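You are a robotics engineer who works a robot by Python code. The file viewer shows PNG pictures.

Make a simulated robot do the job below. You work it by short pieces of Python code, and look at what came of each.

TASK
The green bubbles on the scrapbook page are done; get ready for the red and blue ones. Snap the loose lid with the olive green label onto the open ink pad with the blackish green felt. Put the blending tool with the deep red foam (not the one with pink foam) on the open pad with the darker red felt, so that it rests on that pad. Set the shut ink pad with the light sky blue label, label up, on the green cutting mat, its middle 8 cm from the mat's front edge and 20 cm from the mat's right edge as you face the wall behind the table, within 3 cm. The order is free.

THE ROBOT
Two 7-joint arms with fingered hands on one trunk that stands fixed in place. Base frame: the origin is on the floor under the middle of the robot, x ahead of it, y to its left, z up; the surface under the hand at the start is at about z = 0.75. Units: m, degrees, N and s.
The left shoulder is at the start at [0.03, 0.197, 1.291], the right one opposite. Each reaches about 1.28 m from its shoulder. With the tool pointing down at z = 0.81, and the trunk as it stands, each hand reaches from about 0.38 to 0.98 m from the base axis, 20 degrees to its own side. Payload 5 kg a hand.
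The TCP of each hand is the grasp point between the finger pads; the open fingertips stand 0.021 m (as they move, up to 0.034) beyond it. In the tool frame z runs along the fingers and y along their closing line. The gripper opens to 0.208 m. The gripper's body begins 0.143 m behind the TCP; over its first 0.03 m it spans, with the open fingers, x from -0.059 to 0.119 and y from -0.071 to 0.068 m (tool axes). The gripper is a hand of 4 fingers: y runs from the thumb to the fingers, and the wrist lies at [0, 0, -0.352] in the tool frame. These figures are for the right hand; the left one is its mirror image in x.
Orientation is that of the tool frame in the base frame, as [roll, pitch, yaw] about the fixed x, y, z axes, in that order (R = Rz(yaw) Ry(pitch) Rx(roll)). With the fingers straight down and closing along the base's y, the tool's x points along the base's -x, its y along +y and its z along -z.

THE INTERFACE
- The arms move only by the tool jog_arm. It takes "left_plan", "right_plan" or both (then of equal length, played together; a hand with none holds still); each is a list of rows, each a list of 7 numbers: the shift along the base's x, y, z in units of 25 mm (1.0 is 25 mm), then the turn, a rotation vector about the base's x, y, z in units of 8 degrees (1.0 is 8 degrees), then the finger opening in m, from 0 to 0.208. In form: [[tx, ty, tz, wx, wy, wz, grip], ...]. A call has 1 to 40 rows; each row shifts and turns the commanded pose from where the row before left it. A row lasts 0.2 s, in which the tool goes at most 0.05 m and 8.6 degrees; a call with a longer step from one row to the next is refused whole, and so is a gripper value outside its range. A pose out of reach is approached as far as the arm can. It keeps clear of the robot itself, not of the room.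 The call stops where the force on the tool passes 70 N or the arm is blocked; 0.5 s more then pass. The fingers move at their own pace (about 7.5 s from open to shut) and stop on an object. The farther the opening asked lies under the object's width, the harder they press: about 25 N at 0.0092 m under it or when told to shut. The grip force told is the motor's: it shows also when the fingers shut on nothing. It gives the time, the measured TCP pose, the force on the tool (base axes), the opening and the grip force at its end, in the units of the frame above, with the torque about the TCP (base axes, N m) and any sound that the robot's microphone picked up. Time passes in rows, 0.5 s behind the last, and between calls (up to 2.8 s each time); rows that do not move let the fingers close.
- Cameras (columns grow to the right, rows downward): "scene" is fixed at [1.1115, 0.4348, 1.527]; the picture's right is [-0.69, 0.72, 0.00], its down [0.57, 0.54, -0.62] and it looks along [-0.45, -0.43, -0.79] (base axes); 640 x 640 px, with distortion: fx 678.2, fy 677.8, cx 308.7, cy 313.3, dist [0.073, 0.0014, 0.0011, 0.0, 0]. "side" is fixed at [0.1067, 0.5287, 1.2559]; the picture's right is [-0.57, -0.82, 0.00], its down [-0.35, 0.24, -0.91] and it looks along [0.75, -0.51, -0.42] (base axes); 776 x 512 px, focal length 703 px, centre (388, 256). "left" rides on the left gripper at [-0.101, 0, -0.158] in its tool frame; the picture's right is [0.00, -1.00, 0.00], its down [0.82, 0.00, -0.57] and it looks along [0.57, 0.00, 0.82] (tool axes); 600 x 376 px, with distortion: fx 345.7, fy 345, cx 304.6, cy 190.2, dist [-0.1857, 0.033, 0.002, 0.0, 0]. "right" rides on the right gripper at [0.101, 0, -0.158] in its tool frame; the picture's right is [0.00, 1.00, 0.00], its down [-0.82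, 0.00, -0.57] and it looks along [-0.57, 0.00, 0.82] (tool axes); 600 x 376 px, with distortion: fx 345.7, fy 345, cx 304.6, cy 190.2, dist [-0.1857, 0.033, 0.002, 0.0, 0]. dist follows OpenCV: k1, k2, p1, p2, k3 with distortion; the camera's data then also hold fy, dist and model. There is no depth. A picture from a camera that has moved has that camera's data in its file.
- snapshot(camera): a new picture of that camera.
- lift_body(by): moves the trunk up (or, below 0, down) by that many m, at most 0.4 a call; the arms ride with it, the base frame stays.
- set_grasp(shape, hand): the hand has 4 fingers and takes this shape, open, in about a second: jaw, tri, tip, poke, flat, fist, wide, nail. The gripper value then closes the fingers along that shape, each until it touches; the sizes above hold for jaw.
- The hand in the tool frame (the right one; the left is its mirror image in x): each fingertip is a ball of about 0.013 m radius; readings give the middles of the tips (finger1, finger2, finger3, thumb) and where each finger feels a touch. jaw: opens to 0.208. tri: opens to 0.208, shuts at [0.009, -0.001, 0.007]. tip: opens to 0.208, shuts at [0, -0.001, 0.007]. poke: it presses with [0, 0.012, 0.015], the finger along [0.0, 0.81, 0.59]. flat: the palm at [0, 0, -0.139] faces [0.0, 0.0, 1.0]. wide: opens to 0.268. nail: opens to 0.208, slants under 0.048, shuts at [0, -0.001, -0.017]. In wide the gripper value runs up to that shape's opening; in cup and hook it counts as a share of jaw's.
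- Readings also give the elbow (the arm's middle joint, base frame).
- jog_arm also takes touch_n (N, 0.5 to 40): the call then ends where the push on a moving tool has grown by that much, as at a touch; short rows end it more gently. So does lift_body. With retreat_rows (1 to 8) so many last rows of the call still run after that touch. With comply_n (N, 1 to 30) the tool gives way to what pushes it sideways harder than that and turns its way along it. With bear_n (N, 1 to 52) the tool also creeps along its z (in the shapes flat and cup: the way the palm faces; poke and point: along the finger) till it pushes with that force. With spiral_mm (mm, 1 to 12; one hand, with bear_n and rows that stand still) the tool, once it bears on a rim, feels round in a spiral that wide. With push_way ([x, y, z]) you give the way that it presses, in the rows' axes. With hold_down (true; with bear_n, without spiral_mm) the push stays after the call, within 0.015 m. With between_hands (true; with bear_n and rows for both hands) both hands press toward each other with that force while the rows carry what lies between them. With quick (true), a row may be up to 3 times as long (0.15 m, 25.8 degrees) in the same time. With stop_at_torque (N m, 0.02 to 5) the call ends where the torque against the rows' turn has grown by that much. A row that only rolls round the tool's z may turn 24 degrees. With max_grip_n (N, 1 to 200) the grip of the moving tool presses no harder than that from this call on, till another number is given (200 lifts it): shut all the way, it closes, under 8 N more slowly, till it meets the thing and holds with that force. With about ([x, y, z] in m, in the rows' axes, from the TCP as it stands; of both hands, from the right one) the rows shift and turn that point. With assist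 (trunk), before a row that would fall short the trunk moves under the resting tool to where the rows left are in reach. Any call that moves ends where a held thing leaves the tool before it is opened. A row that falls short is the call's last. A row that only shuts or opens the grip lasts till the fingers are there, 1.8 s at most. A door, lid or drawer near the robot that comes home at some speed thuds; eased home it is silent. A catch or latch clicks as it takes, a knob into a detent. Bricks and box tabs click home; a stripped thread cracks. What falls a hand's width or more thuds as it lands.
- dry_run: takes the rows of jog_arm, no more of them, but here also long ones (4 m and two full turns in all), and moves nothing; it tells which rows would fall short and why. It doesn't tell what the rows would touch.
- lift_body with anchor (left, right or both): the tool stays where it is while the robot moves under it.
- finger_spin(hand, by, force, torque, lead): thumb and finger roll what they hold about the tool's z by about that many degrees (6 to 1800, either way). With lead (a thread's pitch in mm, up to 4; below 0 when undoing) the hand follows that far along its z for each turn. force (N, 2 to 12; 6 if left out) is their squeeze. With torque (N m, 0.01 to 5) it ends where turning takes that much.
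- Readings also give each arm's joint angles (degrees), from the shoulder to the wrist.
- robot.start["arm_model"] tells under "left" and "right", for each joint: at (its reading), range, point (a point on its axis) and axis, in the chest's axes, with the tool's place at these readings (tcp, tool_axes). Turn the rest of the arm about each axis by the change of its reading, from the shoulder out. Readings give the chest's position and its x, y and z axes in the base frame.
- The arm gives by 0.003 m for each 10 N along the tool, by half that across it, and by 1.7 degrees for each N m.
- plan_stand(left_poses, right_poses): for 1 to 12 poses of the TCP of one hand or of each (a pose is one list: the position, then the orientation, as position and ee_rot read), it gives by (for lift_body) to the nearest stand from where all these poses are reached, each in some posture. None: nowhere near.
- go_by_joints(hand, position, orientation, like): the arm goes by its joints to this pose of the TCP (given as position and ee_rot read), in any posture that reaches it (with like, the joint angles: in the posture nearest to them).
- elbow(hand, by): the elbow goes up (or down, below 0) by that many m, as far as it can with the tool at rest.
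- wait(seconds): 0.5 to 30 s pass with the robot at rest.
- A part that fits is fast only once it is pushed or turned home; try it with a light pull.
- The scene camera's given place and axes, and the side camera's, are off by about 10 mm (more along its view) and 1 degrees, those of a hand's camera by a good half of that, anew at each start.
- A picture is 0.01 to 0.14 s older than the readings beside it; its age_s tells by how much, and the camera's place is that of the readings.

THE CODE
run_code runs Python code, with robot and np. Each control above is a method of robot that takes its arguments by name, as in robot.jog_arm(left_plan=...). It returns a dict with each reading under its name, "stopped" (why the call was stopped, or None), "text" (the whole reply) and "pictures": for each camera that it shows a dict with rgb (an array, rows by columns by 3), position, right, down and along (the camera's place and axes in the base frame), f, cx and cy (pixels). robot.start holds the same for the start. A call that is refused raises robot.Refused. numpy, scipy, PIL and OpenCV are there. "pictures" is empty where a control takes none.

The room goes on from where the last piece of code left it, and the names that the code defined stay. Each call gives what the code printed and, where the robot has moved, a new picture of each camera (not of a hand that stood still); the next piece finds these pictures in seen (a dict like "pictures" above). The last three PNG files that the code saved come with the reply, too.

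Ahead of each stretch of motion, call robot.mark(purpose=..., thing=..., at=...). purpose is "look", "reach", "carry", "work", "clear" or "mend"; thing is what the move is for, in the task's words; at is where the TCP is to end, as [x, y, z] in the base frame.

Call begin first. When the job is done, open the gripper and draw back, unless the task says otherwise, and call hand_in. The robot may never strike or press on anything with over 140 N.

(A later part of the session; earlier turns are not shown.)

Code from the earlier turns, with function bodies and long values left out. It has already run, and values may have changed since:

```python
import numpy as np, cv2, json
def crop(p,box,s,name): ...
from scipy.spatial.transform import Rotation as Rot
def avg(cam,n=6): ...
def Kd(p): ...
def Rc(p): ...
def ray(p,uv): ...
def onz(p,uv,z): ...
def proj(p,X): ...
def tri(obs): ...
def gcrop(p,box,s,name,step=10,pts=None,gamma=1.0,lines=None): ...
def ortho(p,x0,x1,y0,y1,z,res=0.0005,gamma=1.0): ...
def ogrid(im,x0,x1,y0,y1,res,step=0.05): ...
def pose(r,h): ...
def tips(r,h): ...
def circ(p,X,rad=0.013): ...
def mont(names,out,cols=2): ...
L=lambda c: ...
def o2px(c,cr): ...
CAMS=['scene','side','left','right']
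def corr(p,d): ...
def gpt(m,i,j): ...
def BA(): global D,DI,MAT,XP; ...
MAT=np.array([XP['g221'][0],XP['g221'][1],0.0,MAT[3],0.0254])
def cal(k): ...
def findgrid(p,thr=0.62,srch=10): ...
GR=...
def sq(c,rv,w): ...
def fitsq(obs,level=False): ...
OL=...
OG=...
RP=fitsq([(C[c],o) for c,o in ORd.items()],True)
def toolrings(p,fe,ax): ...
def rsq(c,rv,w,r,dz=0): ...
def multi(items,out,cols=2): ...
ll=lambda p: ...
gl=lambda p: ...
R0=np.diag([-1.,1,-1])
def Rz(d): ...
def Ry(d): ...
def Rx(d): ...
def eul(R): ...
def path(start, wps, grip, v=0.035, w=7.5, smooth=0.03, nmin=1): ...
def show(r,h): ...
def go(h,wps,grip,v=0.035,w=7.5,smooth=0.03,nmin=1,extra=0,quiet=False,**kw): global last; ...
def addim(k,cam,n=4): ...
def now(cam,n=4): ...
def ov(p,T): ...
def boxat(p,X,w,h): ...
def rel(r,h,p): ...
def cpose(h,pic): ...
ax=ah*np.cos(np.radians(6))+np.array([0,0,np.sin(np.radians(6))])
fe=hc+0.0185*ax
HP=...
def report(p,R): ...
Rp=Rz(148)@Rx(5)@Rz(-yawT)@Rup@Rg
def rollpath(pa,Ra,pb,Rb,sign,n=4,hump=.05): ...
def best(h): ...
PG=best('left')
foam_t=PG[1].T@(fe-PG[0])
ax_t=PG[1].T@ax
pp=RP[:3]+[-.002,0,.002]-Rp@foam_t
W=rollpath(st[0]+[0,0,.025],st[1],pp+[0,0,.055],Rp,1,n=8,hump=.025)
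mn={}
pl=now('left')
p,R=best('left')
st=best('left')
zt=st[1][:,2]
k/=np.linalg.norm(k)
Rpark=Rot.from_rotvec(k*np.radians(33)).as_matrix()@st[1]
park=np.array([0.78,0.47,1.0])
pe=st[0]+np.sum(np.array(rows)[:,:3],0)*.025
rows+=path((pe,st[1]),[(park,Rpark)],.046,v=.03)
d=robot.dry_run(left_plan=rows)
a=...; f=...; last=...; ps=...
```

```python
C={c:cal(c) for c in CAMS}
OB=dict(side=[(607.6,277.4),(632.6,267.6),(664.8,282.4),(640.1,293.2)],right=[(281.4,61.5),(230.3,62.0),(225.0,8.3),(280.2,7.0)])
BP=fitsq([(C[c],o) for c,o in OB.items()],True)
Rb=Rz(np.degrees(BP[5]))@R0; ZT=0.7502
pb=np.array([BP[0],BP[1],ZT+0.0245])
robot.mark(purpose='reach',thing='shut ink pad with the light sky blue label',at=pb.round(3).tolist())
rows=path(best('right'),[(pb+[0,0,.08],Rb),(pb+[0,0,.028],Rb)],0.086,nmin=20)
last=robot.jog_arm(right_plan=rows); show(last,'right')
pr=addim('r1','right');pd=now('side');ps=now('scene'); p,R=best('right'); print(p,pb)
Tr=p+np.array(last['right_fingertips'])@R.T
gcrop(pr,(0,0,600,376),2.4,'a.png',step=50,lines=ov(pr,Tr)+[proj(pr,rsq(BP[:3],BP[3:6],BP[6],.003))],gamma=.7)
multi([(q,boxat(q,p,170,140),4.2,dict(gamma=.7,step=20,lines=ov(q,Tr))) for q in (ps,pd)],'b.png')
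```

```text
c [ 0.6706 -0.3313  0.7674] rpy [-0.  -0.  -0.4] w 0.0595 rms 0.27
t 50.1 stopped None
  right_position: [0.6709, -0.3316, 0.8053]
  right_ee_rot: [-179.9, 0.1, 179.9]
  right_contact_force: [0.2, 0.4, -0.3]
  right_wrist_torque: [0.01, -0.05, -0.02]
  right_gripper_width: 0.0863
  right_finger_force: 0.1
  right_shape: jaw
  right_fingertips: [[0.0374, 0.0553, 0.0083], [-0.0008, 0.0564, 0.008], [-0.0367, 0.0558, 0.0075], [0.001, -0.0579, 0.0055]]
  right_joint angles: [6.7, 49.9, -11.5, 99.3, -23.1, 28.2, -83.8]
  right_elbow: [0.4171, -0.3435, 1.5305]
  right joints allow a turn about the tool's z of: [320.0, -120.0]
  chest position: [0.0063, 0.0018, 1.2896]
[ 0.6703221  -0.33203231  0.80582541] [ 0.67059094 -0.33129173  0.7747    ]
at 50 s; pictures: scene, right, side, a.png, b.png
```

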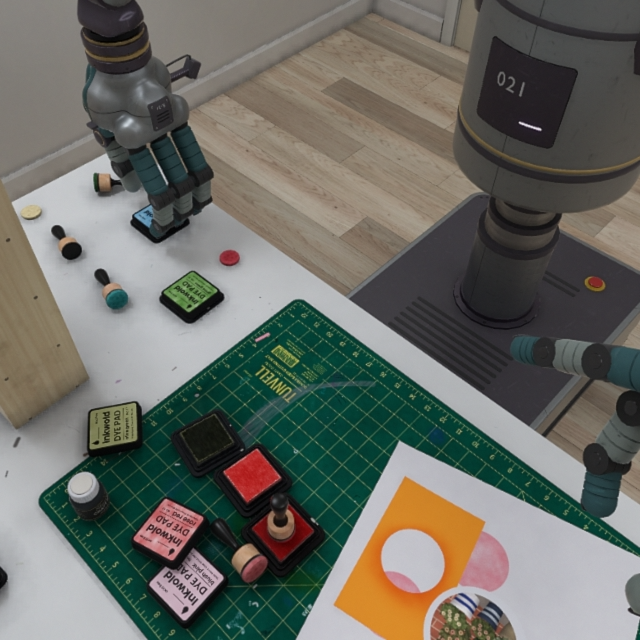

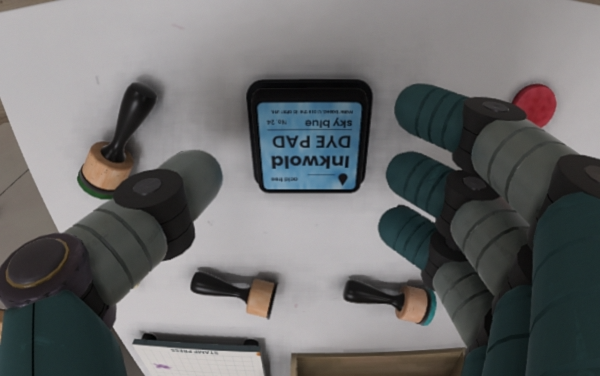

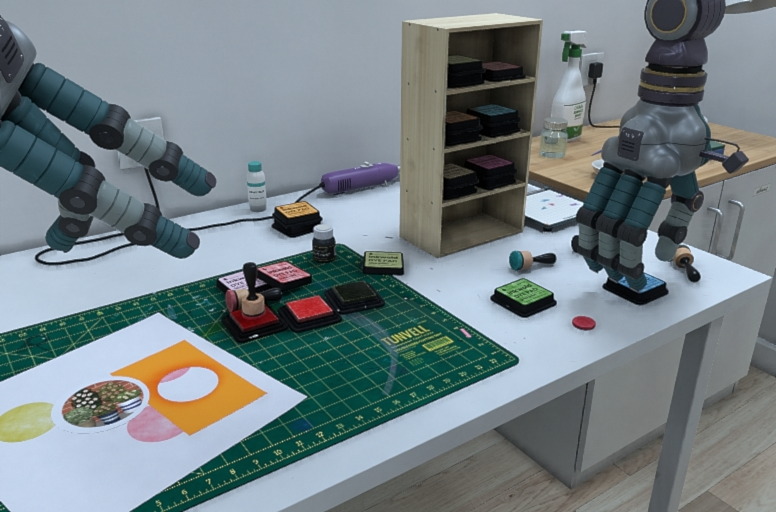

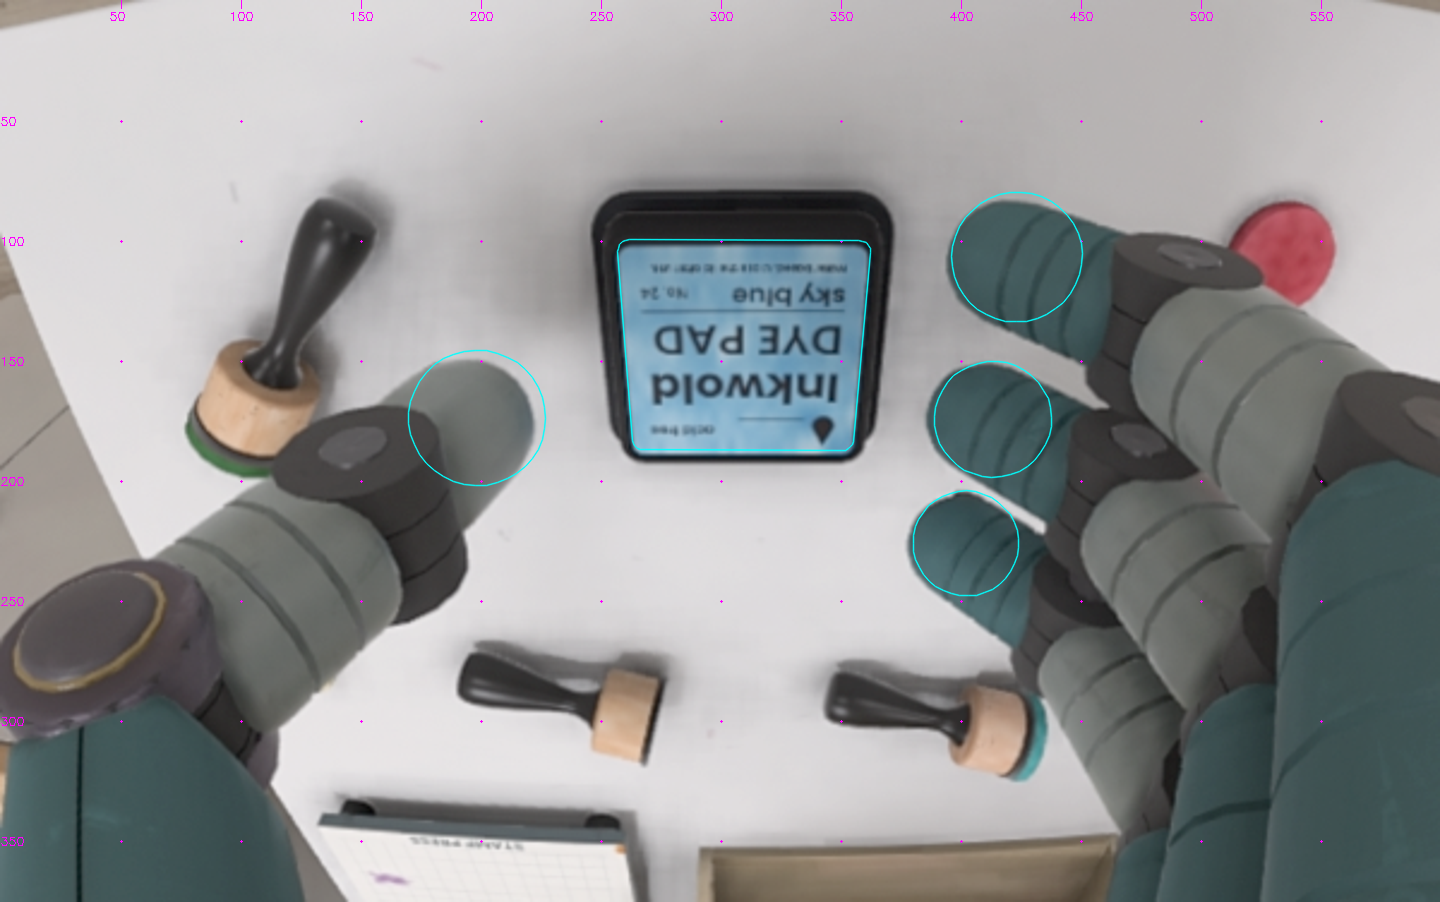

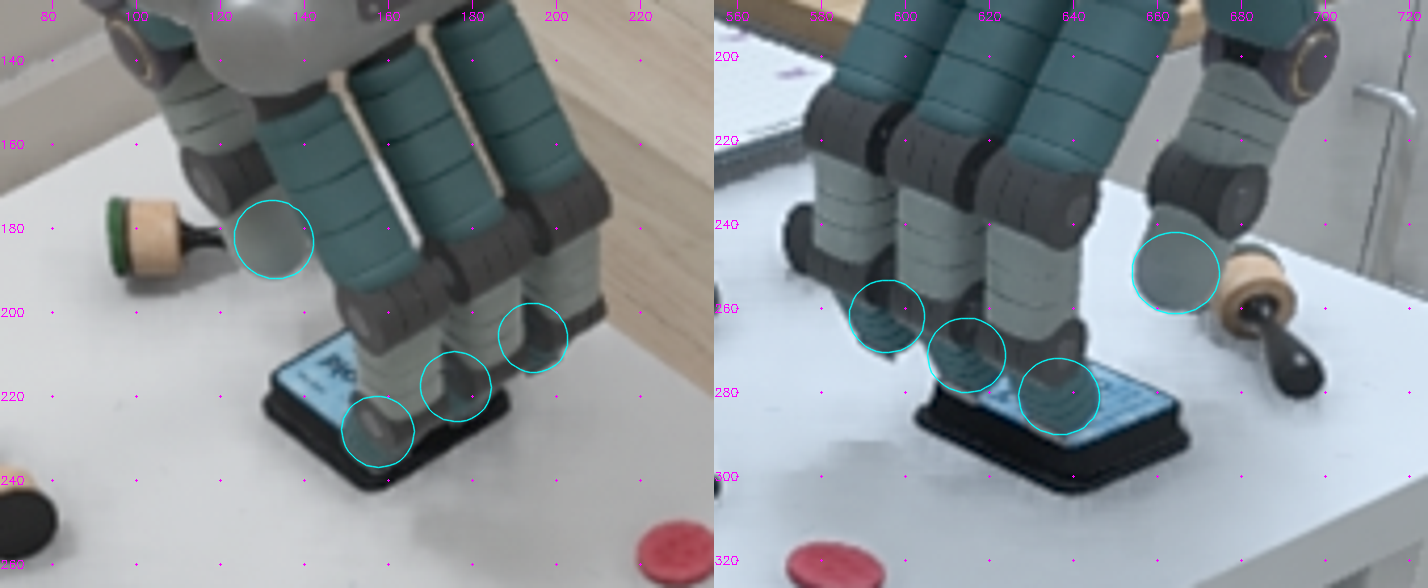

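```python
st=best('right')
rows=path(st,[(pb+[0.0005,0,.003],Rb)],0.078,v=.005,smooth=0)+[[0,0,-.001/.025,0,0,0,.076]]*8
last=robot.jog_arm(right_plan=rows,touch_n=3); show(last,'right'); print(best('right')[0])
last=robot.jog_arm(right_plan=[[0]*6+[.054]]*3,max_grip_n=10); show(last,'right'); PB=best('right'); print(PB[0])
pr=now('right');pd=now('side')
multi([(pr,(180,50,460,270),2.6,dict(step=20,gamma=.6)),(pd,boxat(pd,PB[0],130,100),5.5,dict(gamma=.6))],'a.png')
```

```text
t 52.9 stopped stopped in row 12 (right hand): the force on the tool changed by as much as was asked; the commanded pose now lies on the row's line, as far along as the tool got
  right_position: [0.6698, -0.3329, 0.7736]
  right_ee_rot: [-180.0, -0.2, 179.5]
  right_contact_force: [-0.9, -0.3, 0.5]
  right_wrist_torque: [0.01, 0.0, -0.01]
  right_gripper_width: 0.0767
  right_finger_force: 0.0
  right_shape: jaw
  right_fingertips: [[0.0369, 0.0507, 0.0075], [0.001, 0.051, 0.0074], [-0.0368, 0.0514, 0.0078], [0.0004, -0.0533, 0.0049]]
  right_joint angles: [7.2, 53.1, -12.0, 97.8, -22.5, 26.5, -83.6]
  right_elbow: [0.436, -0.3448, 1.5109]
  right joints allow a turn about the tool's z of: [320.0, -120.0]
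  chest position: [0.0064, 0.0018, 1.2898]
  stopped in row 12 (right hand): the force on the tool changed by as much as was asked; the commanded pose now lies on the row's line, as far along as the tool got
[ 0.67011917 -0.33244581  0.77360536]
t 54.2 stopped None
  right_position: [0.6699, -0.3329, 0.7736]
  right_ee_rot: [-180.0, -0.2, 179.5]
  right_contact_force: [0.5, -0.4, -0.1]
  right_mean force: [-0.19, 0.03, -0.29]
  right_wrist_torque: [0.0, 0.0, -0.02]
  right_gripper_width: 0.0633
  right_finger_force: 10.3
  right_shape: jaw
  right_fingertips: [[0.0363, 0.0444, 0.0087], [-0.0002, 0.0453, 0.0077], [-0.0375, 0.0439, 0.0081], [0.0001, -0.046, 0.0051]]
  right_touch: [[0.0315, 0.0338, 0.0075], [0.0001, 0.0332, 0.0084], [-0.0296, 0.0354, 0.0073], [0.0004, -0.0327, 0.0081]]
  right_joint angles: [7.2, 53.1, -12.0, 97.8, -22.6, 26.5, -83.6]
  right_elbow: [0.436, -0.3448, 1.5109]
  right joints allow a turn about the tool's z of: [320.0, -120.0]
  chest position: [0.0064, 0.0017, 1.2898]
[ 0.67020719 -0.33249761  0.77359819]
at 54 s; pictures: scene, right, side, a.png
```

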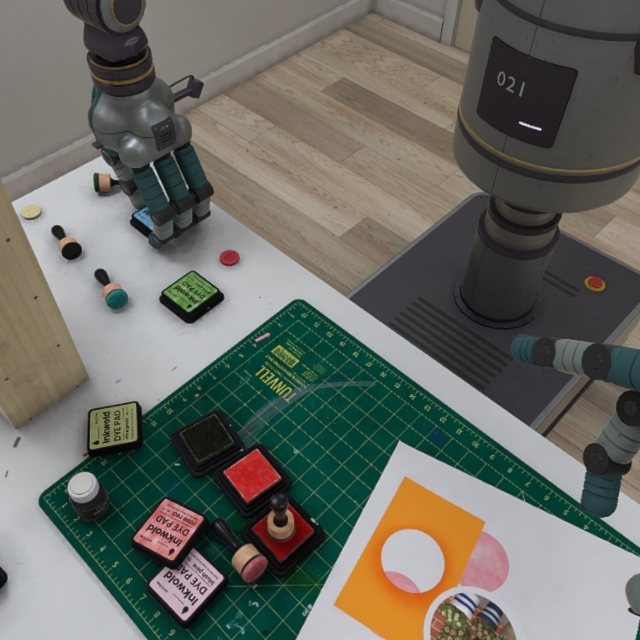

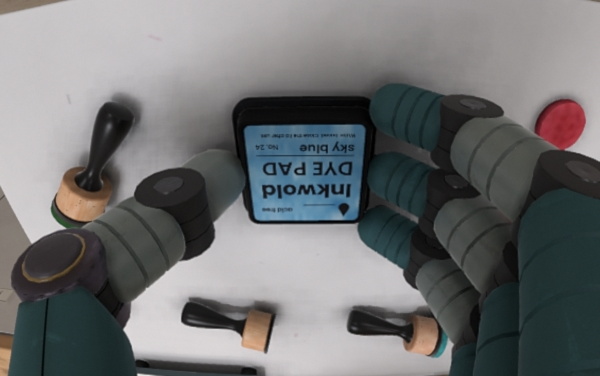

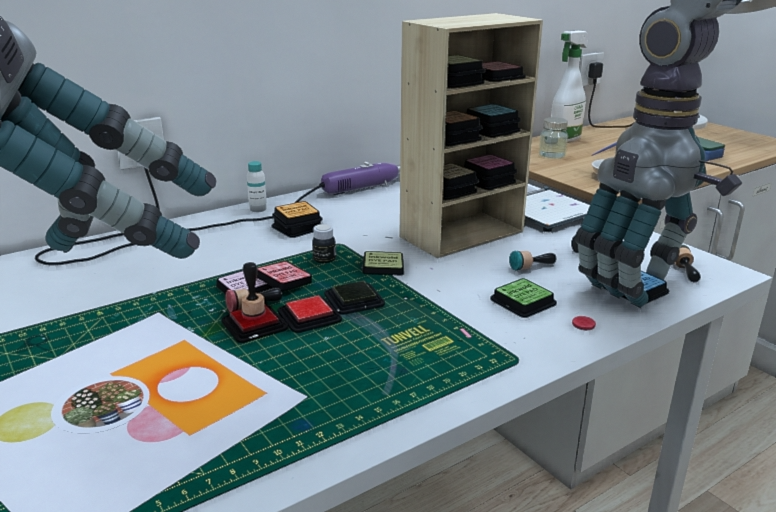

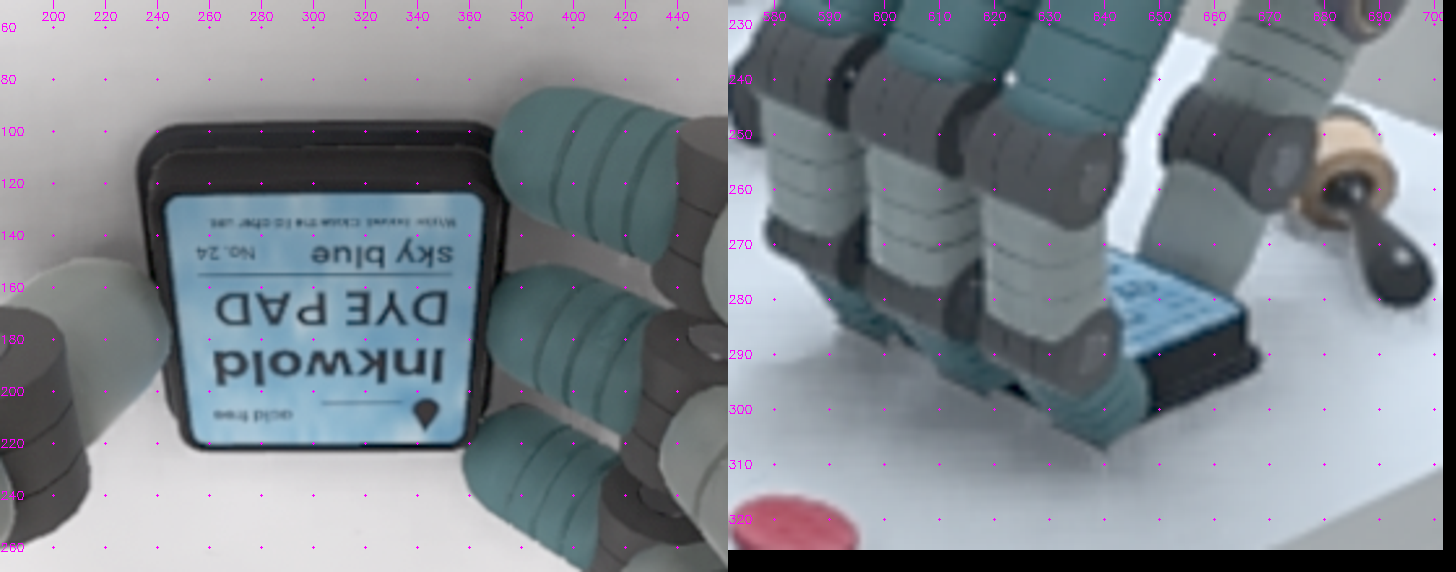

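```python
st=PB; tg=np.array([0.705,0.150,st[0][2]+0.0025])
robot.mark(purpose='carry',thing='shut ink pad with the light sky blue label',at=tg.round(3).tolist())
rows=[[0,0,z/.025,0,0,0,.054] for z in (.004,.008,.012)]
rows+=path((st[0]+[0,0,.024],st[1]),[(st[0]+[0,0,.065],R0),(tg+[0,0,.06],R0),(tg+[0,0,.012],R0)],.054,v=.032,smooth=.035)
d=robot.dry_run(right_plan=rows); print(d['text'])
assert 'every row is in reach' in d['text']
last=robot.jog_arm(right_plan=rows); show(last,'right')
if last['stopped'] is None:
    addim('r2','right'); st=best('right'); print(st[0])
    rows=path(st,[(tg+[0,0,.003],R0)],.054,v=.004,smooth=0)+[[0,0,-.0012/.025,0,0,0,.054]]*7
    last=robot.jog_arm(right_plan=rows,touch_n=2.5); show(last,'right'); print(best('right')[0])
    addim('r3','right')
```

```text
every row is in reach
right fingertips at the last pose, as now bent (base frame): [[0.668, 0.194, 0.78], [0.705, 0.195, 0.78], [0.742, 0.194, 0.78], [0.705, 0.104, 0.782]]
t 59.9 stopped None
  right_position: [0.7054, 0.149, 0.7851]
  right_ee_rot: [179.6, 0.0, -179.8]
  right_contact_force: [-0.3, 0.1, 0.1]
  right_wrist_torque: [0.03, 0.0, -0.01]
  right_gripper_width: 0.0621
  right_finger_force: 10.3
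  right_shape: jaw
  right_fingertips: [[0.0363, 0.0444, 0.0087], [-0.0002, 0.0453, 0.0077], [-0.0376, 0.0423, 0.0083], [0.0007, -0.0449, 0.0055]]
  right_touch: [[0.0314, 0.0343, 0.009], [0.0004, 0.0343, 0.0077], [-0.0304, 0.0346, 0.0083], [-0.0003, -0.0328, 0.0074]]
  right_joint angles: [-27.7, 72.2, -8.8, 79.0, -15.5, 38.0, -53.0]
  right_elbow: [0.4468, -0.033, 1.4635]
  right joints allow a turn about the tool's z of: [270.0, -140.0]
  chest position: [0.0067, 0.0024, 1.2874]
[0.70570523 0.14902408 0.78554651]
t 62.1 stopped stopped in row 8 (right hand): the force on the tool changed by as much as was asked; the commanded pose now lies on the row's line, as far along as the tool got
  right_position: [0.7054, 0.1509, 0.7769]
  right_ee_rot: [-179.7, -0.1, -179.7]
  right_contact_force: [0.4, 0.4, 0.4]
  right_wrist_torque: [-0.03, -0.03, 0.02]
  right_gripper_width: 0.0623
  right_finger_force: 10.2
  right_shape: jaw
  right_fingertips: [[0.0363, 0.0444, 0.0087], [-0.0002, 0.0453, 0.0077], [-0.0376, 0.0423, 0.0083], [0.0, -0.0459, 0.0061]]
  right_touch: [[0.0307, 0.0336, 0.0085], [-0.0004, 0.0337, 0.0079], [-0.0304, 0.0354, 0.0086], [0.0003, -0.0325, 0.0085]]
  right_joint angles: [-28.0, 73.5, -9.1, 77.8, -15.7, 38.5, -52.5]
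  right_elbow: [0.4512, -0.0284, 1.4548]
  right joints allow a turn about the tool's z of: [270.0, -140.0]
  chest position: [0.0066, 0.0025, 1.2874]
  stopped in row 8 (right hand): the force on the tool changed by as much as was asked; the commanded pose now lies on the row's line, as far along as the tool got
[0.70544355 0.15061288 0.77635325]
at 62 s; pictures: scene, right, side
```

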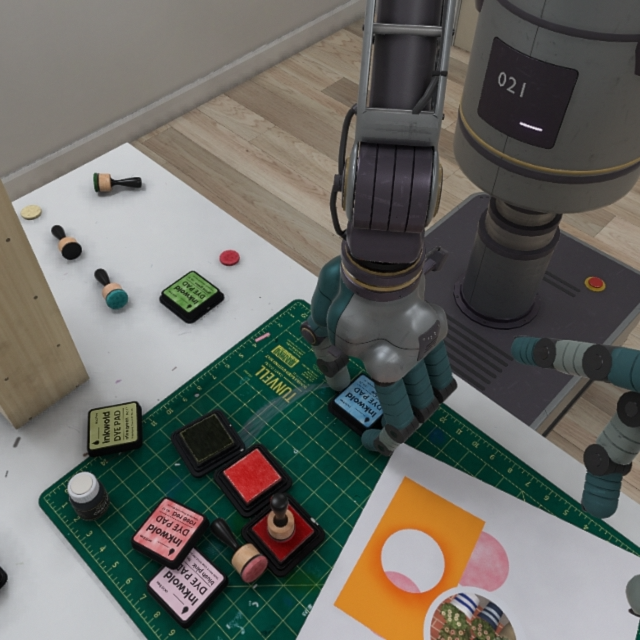

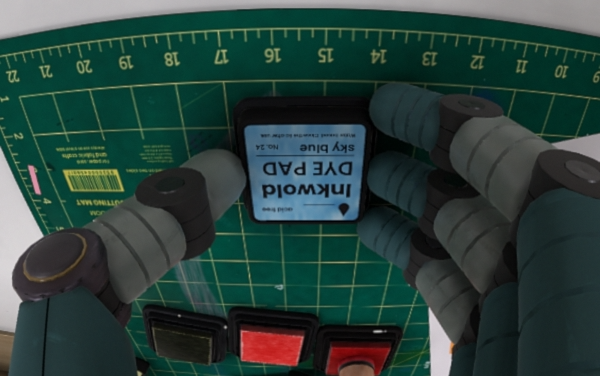

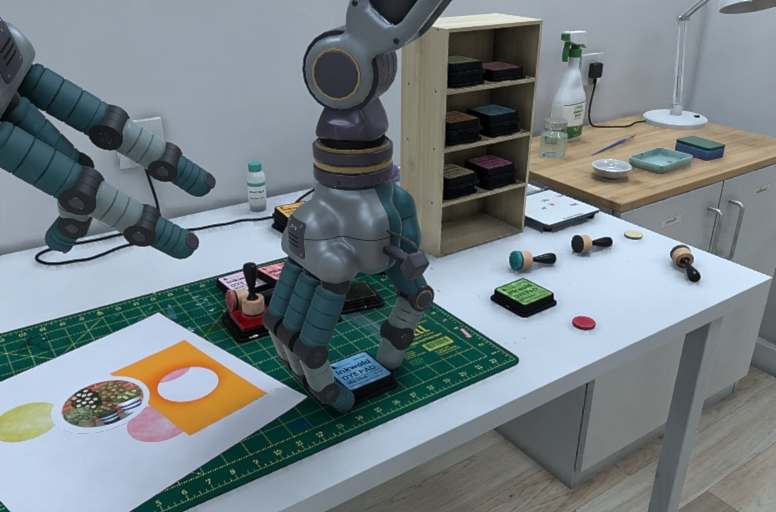

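```python
for k in ('r2','r3'): GR.append((k,*findgrid(cal(k))))
GR=[g for g in GR if len(g[1])]; print([(g[0],len(g[1])) for g in GR]); BA(); C={c:cal(c) for c in CAMS}
LID=fitsq([(C[c],o) for c,o in OL.items()]); GP=fitsq([(C[c],o) for c,o in OG.items()],True)
OLR=dict(scene=[(246.8,502.5),(222.3,471.3),(256.7,447.5),(281,477.2)],side=[(285.3,302.6),(318.3,294.3),(332.7,309.6),(298,319.5)])
LR=fitsq([(C[c],o) for c,o in OLR.items()],True)
print('shelf',tri([(C['side'],(438.5,257)),(C['scene'],(89,378)),(C['right'],(387.5,213))]),tri([(C['side'],(400,236)),(C['scene'],(15,428))]))
def onplane(p,uv,P,n):
    r=ray(p,uv);o=np.array(p['position']);return o+r*((P-o)@n)/(r@n)
print('top',onplane(C['side'],(447,30),np.array([0,-.149,0]),np.array([0,1,0.])))
print('bottle',tri([(C['side'],(322.5,227)),(C['scene'],(82,484.5))]))
pd=now('side');ps=now('scene');pr=cal('r3');p,R=best('right')
def wall(q): # the shelf's side plane as it would lie in the tool frame at the lid
    n=np.array([.826,-.564,0]);t=np.array([.564,.826,0])
    return [proj(q,p+np.array([.091*n+s*t+[0,0,z] for s in np.linspace(-.085,.025,8)])@R.T) for z in (-.03,-.07,-.11,-.15,-.19)]
print('ring',R.T@(tri([(pd,(425,298)),(pr,(42,258))])[0]-p))
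multi([(pd,(270,150,480,420),3.4,dict(step=20,gamma=.7,lines=wall(pd))),(ps,(270,200,480,470),3.4,dict(step=20,gamma=.7,lines=wall(ps)))],'a.png')
gcrop(pr,(0,0,600,376),2.4,'b.png',step=50,lines=wall(pr)[:2]+[proj(pr,rsq(q[:3],q[3:6],q[6],.001)) for q in (GP,LR)],gamma=.6)
```

```text
[('scene', 94), ('side', 108), ('left', 51), ('right', 23), ('l1', 35), ('l2', 20), ('r2', 37), ('r3', 41)]
scene [ 5.8 -6.9  4.1] [ 1.53 -0.13 -0.24]
side [ 4.1  1.4 -1.4] [-0.23  0.32 -0.1 ]
left [-3.6  2.9  7.1] [ 0.09  0.45 -0.14]
right [ 2.1 -2.4 12.1] [ 0.16 -0.56 -0.18]
mat [ 6.5955e-01 -1.7040e-02 -1.4000e-04  7.5318e-01  2.5400e-02] rms [0.51, 0.54, 0.44, 0.24]
sd [0.0006 0.0007 0.0017 0.0008 0.    ]
c [ 0.9536 -0.0575  0.7648] rpy [  2.7   0.8 -34.3] w 0.0597 rms 0.26
c [0.8837 0.0429 0.7682] rpy [ -0.    0.  -11.9] w 0.0496 rms 0.16
c [0.8785 0.1216 0.7686] rpy [-0. -0. -7.] w 0.0511 rms 0.29
shelf (array([ 0.92981103, -0.15142093,  0.75248369]), [array([-1. ,  0.3]), array([-0.1, -1. ]), array([-0.4, -0.3])]) (array([ 1.03944795, -0.15278975,  0.75148436]), [array([-0.,  0.]), array([-0. , -0.1])])
top [ 0.92454    -0.149       1.11878493]
bottle (array([1.03076579, 0.00985804, 0.81030336]), [array([-0.2,  0.1]), array([-0.1, -0.3])])
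ring [ 0.02361838 -0.08288984 -0.07796091]
at 62 s; pictures: a.png, b.png
```

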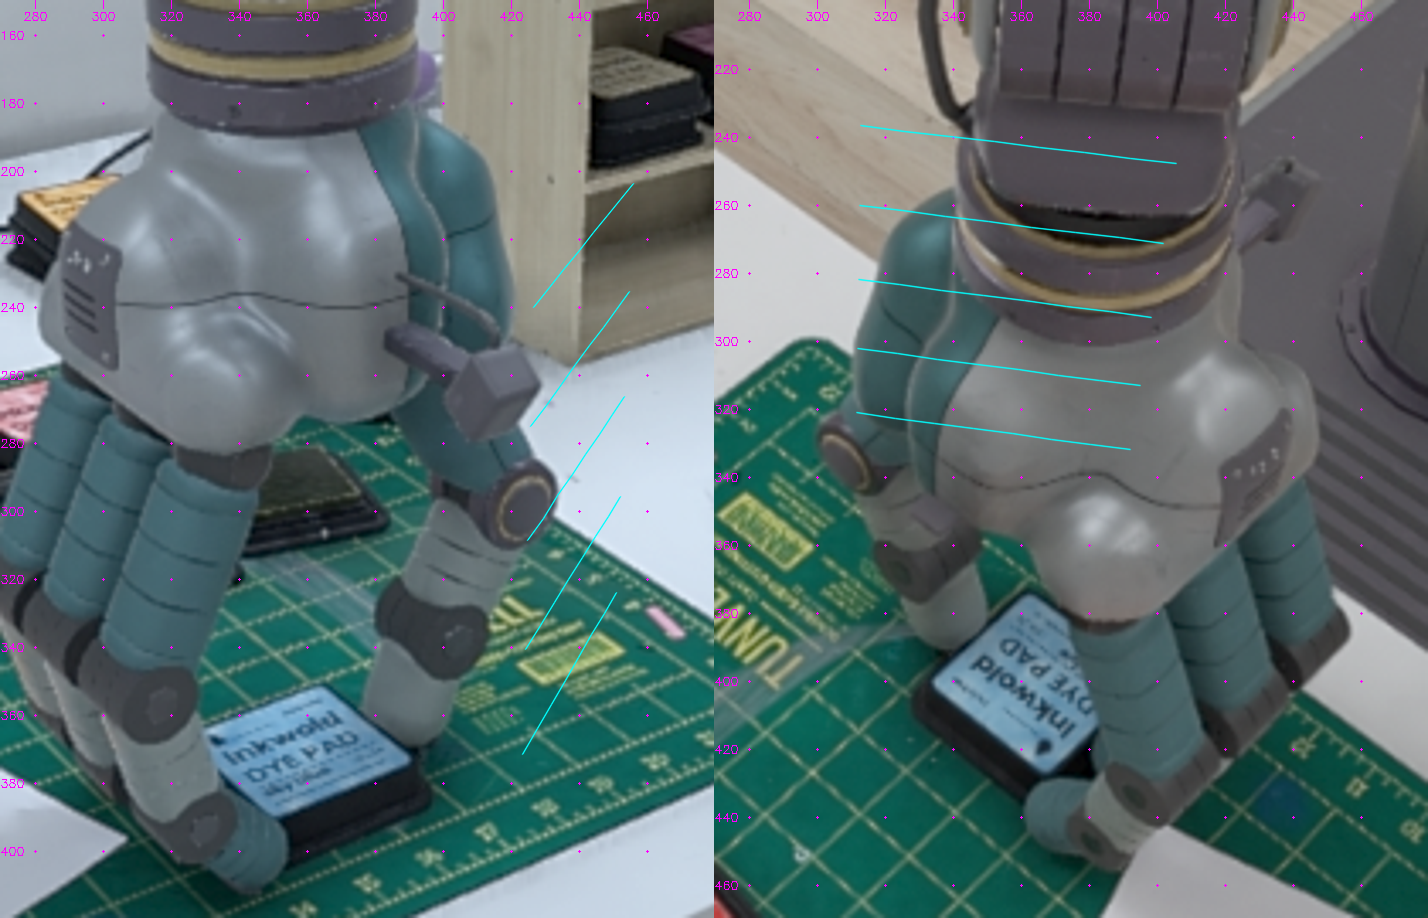

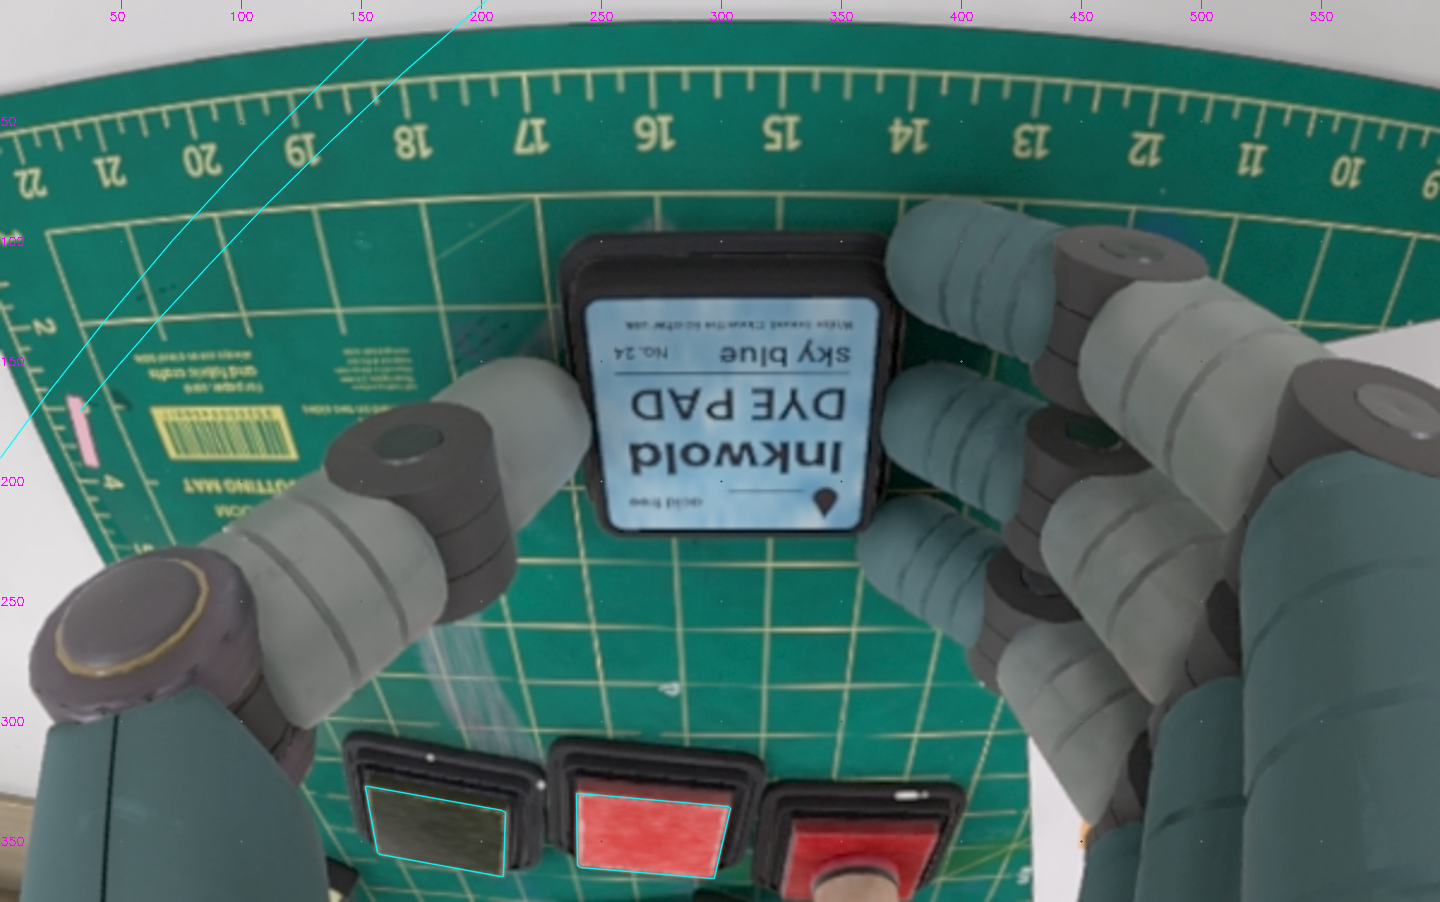

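```python
Rl=Rot.from_euler('xyz',[np.radians(2.3),np.radians(1.5),LID[5]]).as_matrix()@Rz(90)@R0
plid=LID[:3]-Rl@np.array([0,0.0005,0.0105])
Rq=Rz(np.degrees(GP[5])+90)@R0; pq=np.array([GP[0],GP[1],0.782])
print(plid,eul(Rl))
st=best('right')
rows1=[[0]*6+[.076]]+[[0,0,z/.025,0,0,0,.08] for z in (.008,.016)]
rows2=path((st[0]+[0,0,.024],st[1]),[(st[0]+[0,0,.07],st[1]),(np.array([.90,-.012,.846]),Rl),(plid+[0,0,.06],Rl),(plid+[0,0,.028],Rl)],.08,v=.026,smooth=.025)
d=robot.dry_run(right_plan=rows1+rows2+path((plid+[0,0,.028],Rl),[(plid,Rl),(plid+[0,0,.03],Rl),(pq+[0,0,.03],Rq),(pq,Rq)],.08,smooth=0)); print(d['text'])
assert 'every row is in reach' in d['text']
robot.mark(purpose='clear',thing='shut ink pad with the light sky blue label',at=(st[0]+[0,0,.024]).round(3).tolist())
last=robot.jog_arm(right_plan=rows1)
assert last['stopped'] is None, last['text']
robot.mark(purpose='reach',thing='loose lid with the olive green label',at=plid.round(3).tolist())
last=robot.jog_arm(right_plan=rows2); show(last,'right')
pr=addim('r4','right');pd=now('side');ps=now('scene'); p,R=best('right'); print(p)
Tr=p+np.array(last['right_fingertips'])@R.T
gcrop(pr,(170,30,470,260),4,'a.png',step=20,lines=[proj(pr,rsq(LID[:3],LID[3:6],LID[6],.003))],gamma=.7)
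multi([(q,boxat(q,p+[0,0,.05],170,200),4.2,dict(gamma=.7,step=20)) for q in (ps,pd)],'b.png')
```

```text
[ 0.95397526 -0.05824792  0.77523575] [178.5, 2.3, -124.4]
right hand would fall short: row 18, 19 (row 18: the arm is stretched; short by 0.009 m and 0.0 degrees; another posture of the arm reaches the last pose; with assist the robot looks for a place from which the rows are in reach)
right fingertips at the last pose, as now bent (base frame): [[0.832, 0.016, 0.774], [0.839, 0.053, 0.774], [0.848, 0.089, 0.774], [0.928, 0.034, 0.776]]
Traceback (most recent call last):
  File "code31", line 10, in <module>
    assert 'every row is in reach' in d['text']
           ^^^^^^^^^^^^^^^^^^^^^^^^^^^^^^^^^^^^
AssertionError
at 62 s; pictures: scene, side
```

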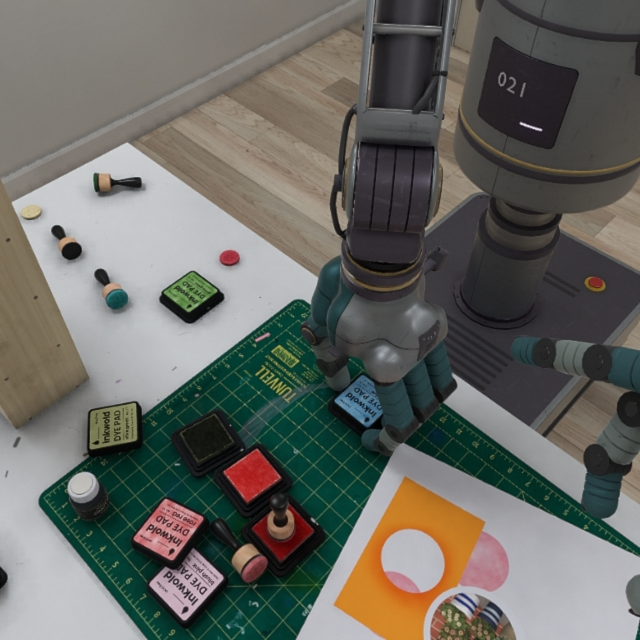

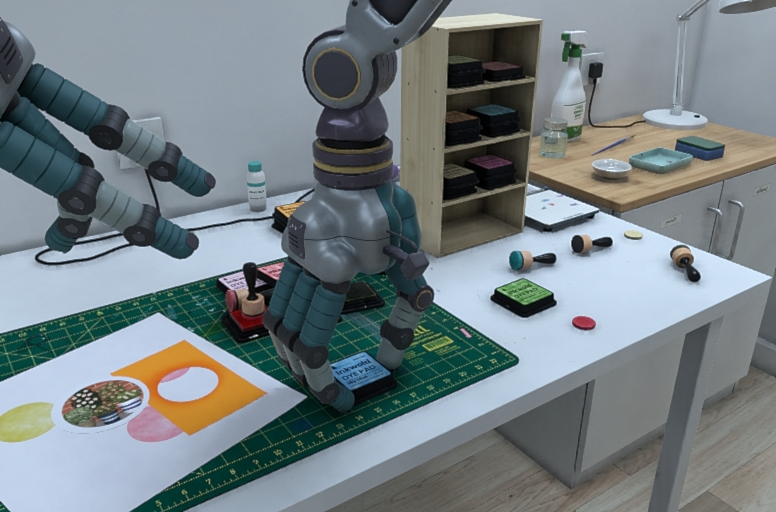

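```python
for dx in (0,.004,.008,.012,.02):
    ps_=[[*map(float,plid+[dx,0,0]),*eul(Rl)],[*map(float,plid+[dx,0,.03]),*eul(Rl)],[*map(float,pq),*eul(Rq)]]
    print(dx,robot.plan_stand(right_poses=ps_)['text'])
for dz in (.08,.11,.135):
  for dx in (0,.005,.01):
    rows=path(st,[(st[0]+[0,0,.07],st[1]),(np.array([.90,-.012,.81+dz]),Rl),(plid+[dx,0,.03+dz],Rl),(plid+[dx,0,dz],Rl)],.08,v=.03,smooth=0)
    print(dz,dx,robot.dry_run(right_plan=rows)['text'].split('\n')[0][:140])
```

```text
0 by: None
0.004 by: None
0.008 by: None
0.012 by: None
0.02 by: None
0.08 0 right hand would fall short: row 15 (row 15: the arm is stretched; short by 0.014 m and 0.0 degrees; no clear posture reaches the last pose 
0.08 0.005 right hand would fall short: row 14, 15 (row 14: the arm is stretched; short by 0.003 m and 0.0 degrees; no clear posture reaches the last p
0.08 0.01 right hand would fall short: row 14, 15 (row 14: the arm is stretched; short by 0.009 m and 0.0 degrees; no clear posture reaches the last p
0.11 0 right hand would fall short: row 15 (row 15: the arm is stretched; short by 0.009 m and 0.0 degrees; no clear posture reaches the last pose 
0.11 0.005 right hand would fall short: row 15 (row 15: the arm is stretched; short by 0.021 m and 0.0 degrees; no clear posture reaches the last pose 
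0.11 0.01 right hand would fall short: row 14, 15 (row 14: the arm is stretched; short by 0.008 m and 0.0 degrees; no clear posture reaches the last p
0.135 0 right hand would fall short: row 15 (row 15: the arm is stretched; short by 0.012 m and 0.0 degrees; no clear posture reaches the last pose 
0.135 0.005 right hand would fall short: row 15 (row 15: the arm is stretched; short by 0.021 m and 0.0 degrees; no clear posture reaches the last pose 
0.135 0.01 right hand would fall short: row 15, 16 (row 15: the arm is stretched; short by 0.009 m and 0.0 degrees; no clear posture reaches the last p
at 62 s; pictures: scene, side
```

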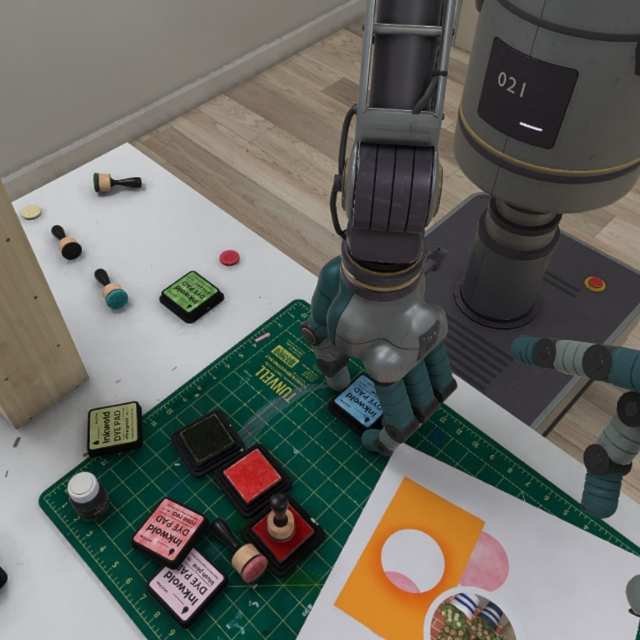

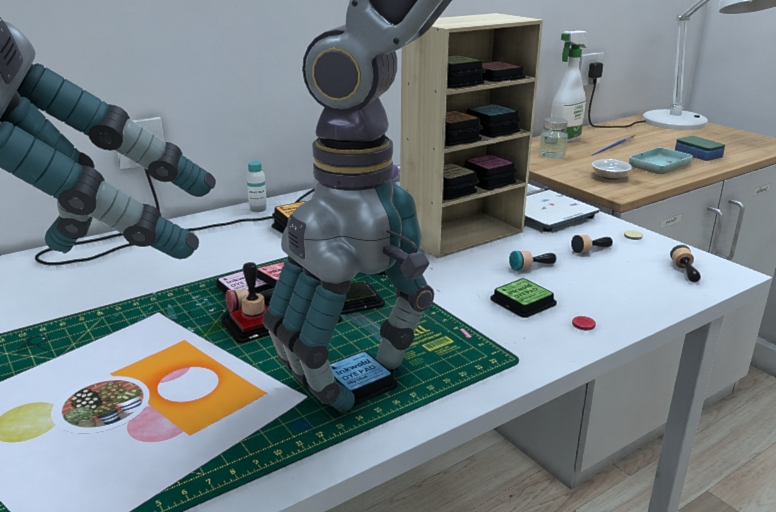

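```python
Rl=Rot.from_euler('xyz',[np.radians(4.6),np.radians(0.0),LID[5]]).as_matrix()@Rz(90)@R0
plid=LID[:3]-Rl@np.array([0,0.0005,0.012])
DZ=0.125
rows2=path((st[0]+[0,0,.024],st[1]),[(st[0]+[0,0,.07],st[1]),(np.array([.90,-.012,.915]),Rl),(plid+[0,0,.025+DZ],Rl)],.078,v=.026,smooth=.025)
d=robot.dry_run(right_plan=rows1+rows2+[[0,0,-1.1,0,0,0,.078],[.1,0,0,0,0,0,.078]]); print(d['text'])
assert 'every row is in reach' in d['text']
robot.mark(purpose='clear',thing='shut ink pad with the light sky blue label',at=(st[0]+[0,0,.024]).round(3).tolist())
last=robot.jog_arm(right_plan=[r_[:6]+[min(r_[6],.078)] for r_ in rows1])
assert last['stopped'] is None, last['text']
robot.mark(purpose='reach',thing='loose lid with the olive green label',at=plid.round(3).tolist())
last=robot.jog_arm(right_plan=rows2); show(last,'right')
pr=addim('r4','right');pd=now('side');ps=now('scene'); p,R=best('right'); print(p,plid,eul(R),eul(Rl))
gcrop(pr,(0,0,600,376),2.4,'a.png',step=50,lines=[proj(pr,rsq(LID[:3],LID[3:6],LID[6],.003))],gamma=.7)
```

```text
every row is in reach
right fingertips at the last pose, as now bent (base frame): [[0.898, -0.063, 0.888], [0.918, -0.032, 0.891], [0.941, -0.002, 0.894], [0.993, -0.083, 0.893]]
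t 68.3 stopped None
  right_position: [0.9529, -0.0573, 0.9267]
  right_ee_rot: [180.0, 4.6, -124.4]
  right_contact_force: [-0.5, -0.1, -0.4]
  right_wrist_torque: [0.0, -0.03, -0.02]
  right_gripper_width: 0.0783
  right_finger_force: 0.0
  right_shape: jaw
  right_fingertips: [[0.0369, 0.0516, 0.0082], [-0.0001, 0.0527, 0.0082], [-0.0373, 0.0519, 0.0081], [0.0001, -0.0541, 0.0063]]
  right_joint angles: [-4.2, 77.5, 9.4, 32.5, -27.1, 71.1, -130.9]
  right_elbow: [0.5045, -0.1814, 1.3602]
  right joints allow a turn about the tool's z of: [310.0, -40.0]
  chest position: [0.0071, 0.0023, 1.289]
[ 0.95180011 -0.05650753  0.92579296] [ 0.95344347 -0.05853983  0.77672224] [-179.97, 4.58, -124.47] [180.0, 4.6, -124.34]
at 68 s; pictures: scene, right, side, a.png
```

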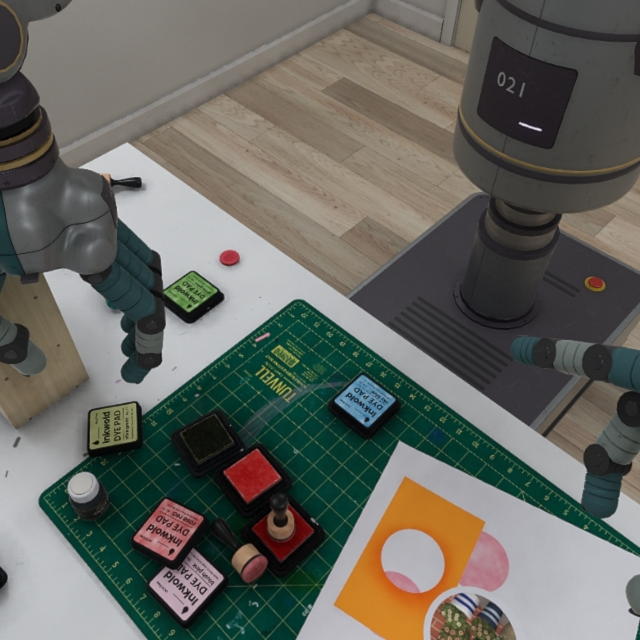

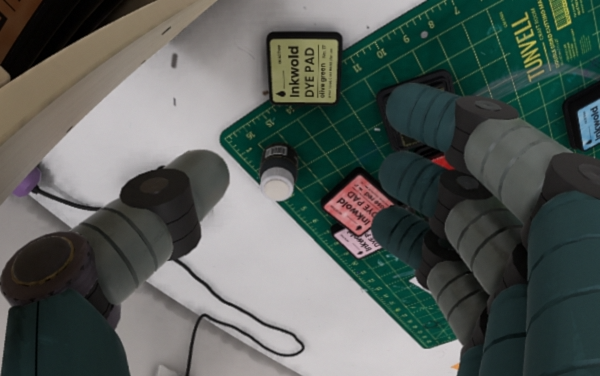

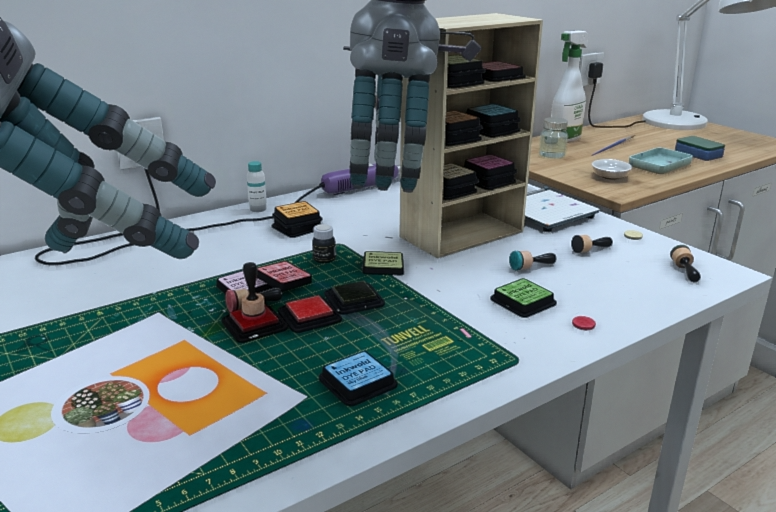

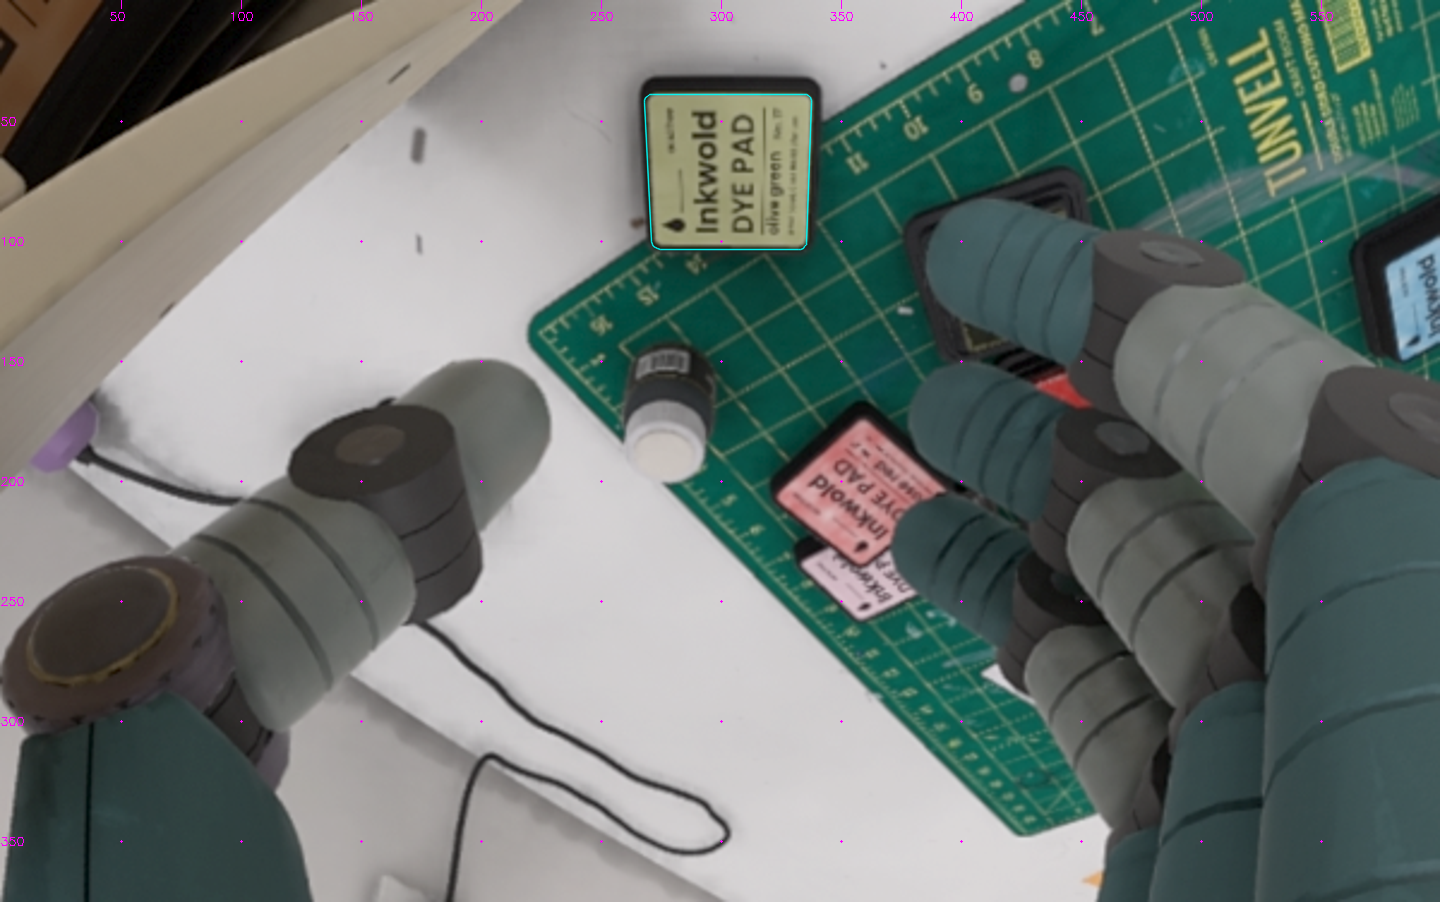

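```python
last=robot.lift_body(by=-DZ,touch_n=10); show(last,'right'); print(last['left_position'])
pr=addim('r5','right');pd=now('side');ps=now('scene'); p,R=best('right'); print(p,plid,eul(R),eul(Rl))
gcrop(pr,(0,0,600,376),2.4,'a.png',step=50,lines=[proj(pr,rsq(q[:3],q[3:6],q[6],.003)) for q in (LID,GP)],gamma=.7)
```

```text
t 76.6 stopped None
  right_position: [0.9523, -0.0563, 0.8019]
  right_ee_rot: [180.0, 4.7, -124.4]
  right_contact_force: [-0.3, 0.2, 0.2]
  right_wrist_torque: [0.03, 0.0, -0.02]
  right_gripper_width: 0.0783
  right_finger_force: 0.0
  right_shape: jaw
  right_fingertips: [[0.0369, 0.0516, 0.0082], [-0.0001, 0.0527, 0.0082], [-0.0373, 0.0519, 0.0081], [0.0001, -0.0541, 0.0063]]
  right_joint angles: [-4.3, 77.9, 8.9, 31.7, -26.6, 71.3, -131.2]
  right_elbow: [0.5033, -0.1749, 1.2391]
  chest position: [0.0066, 0.0016, 1.1684]
[0.7786, 0.4681, 0.8763]
[ 0.95293775 -0.05668967  0.80280751] [ 0.95344347 -0.05853983  0.77672224] [179.95, 4.66, -124.49] [180.0, 4.6, -124.34]
at 77 s; pictures: scene, right, left, side, a.png
```

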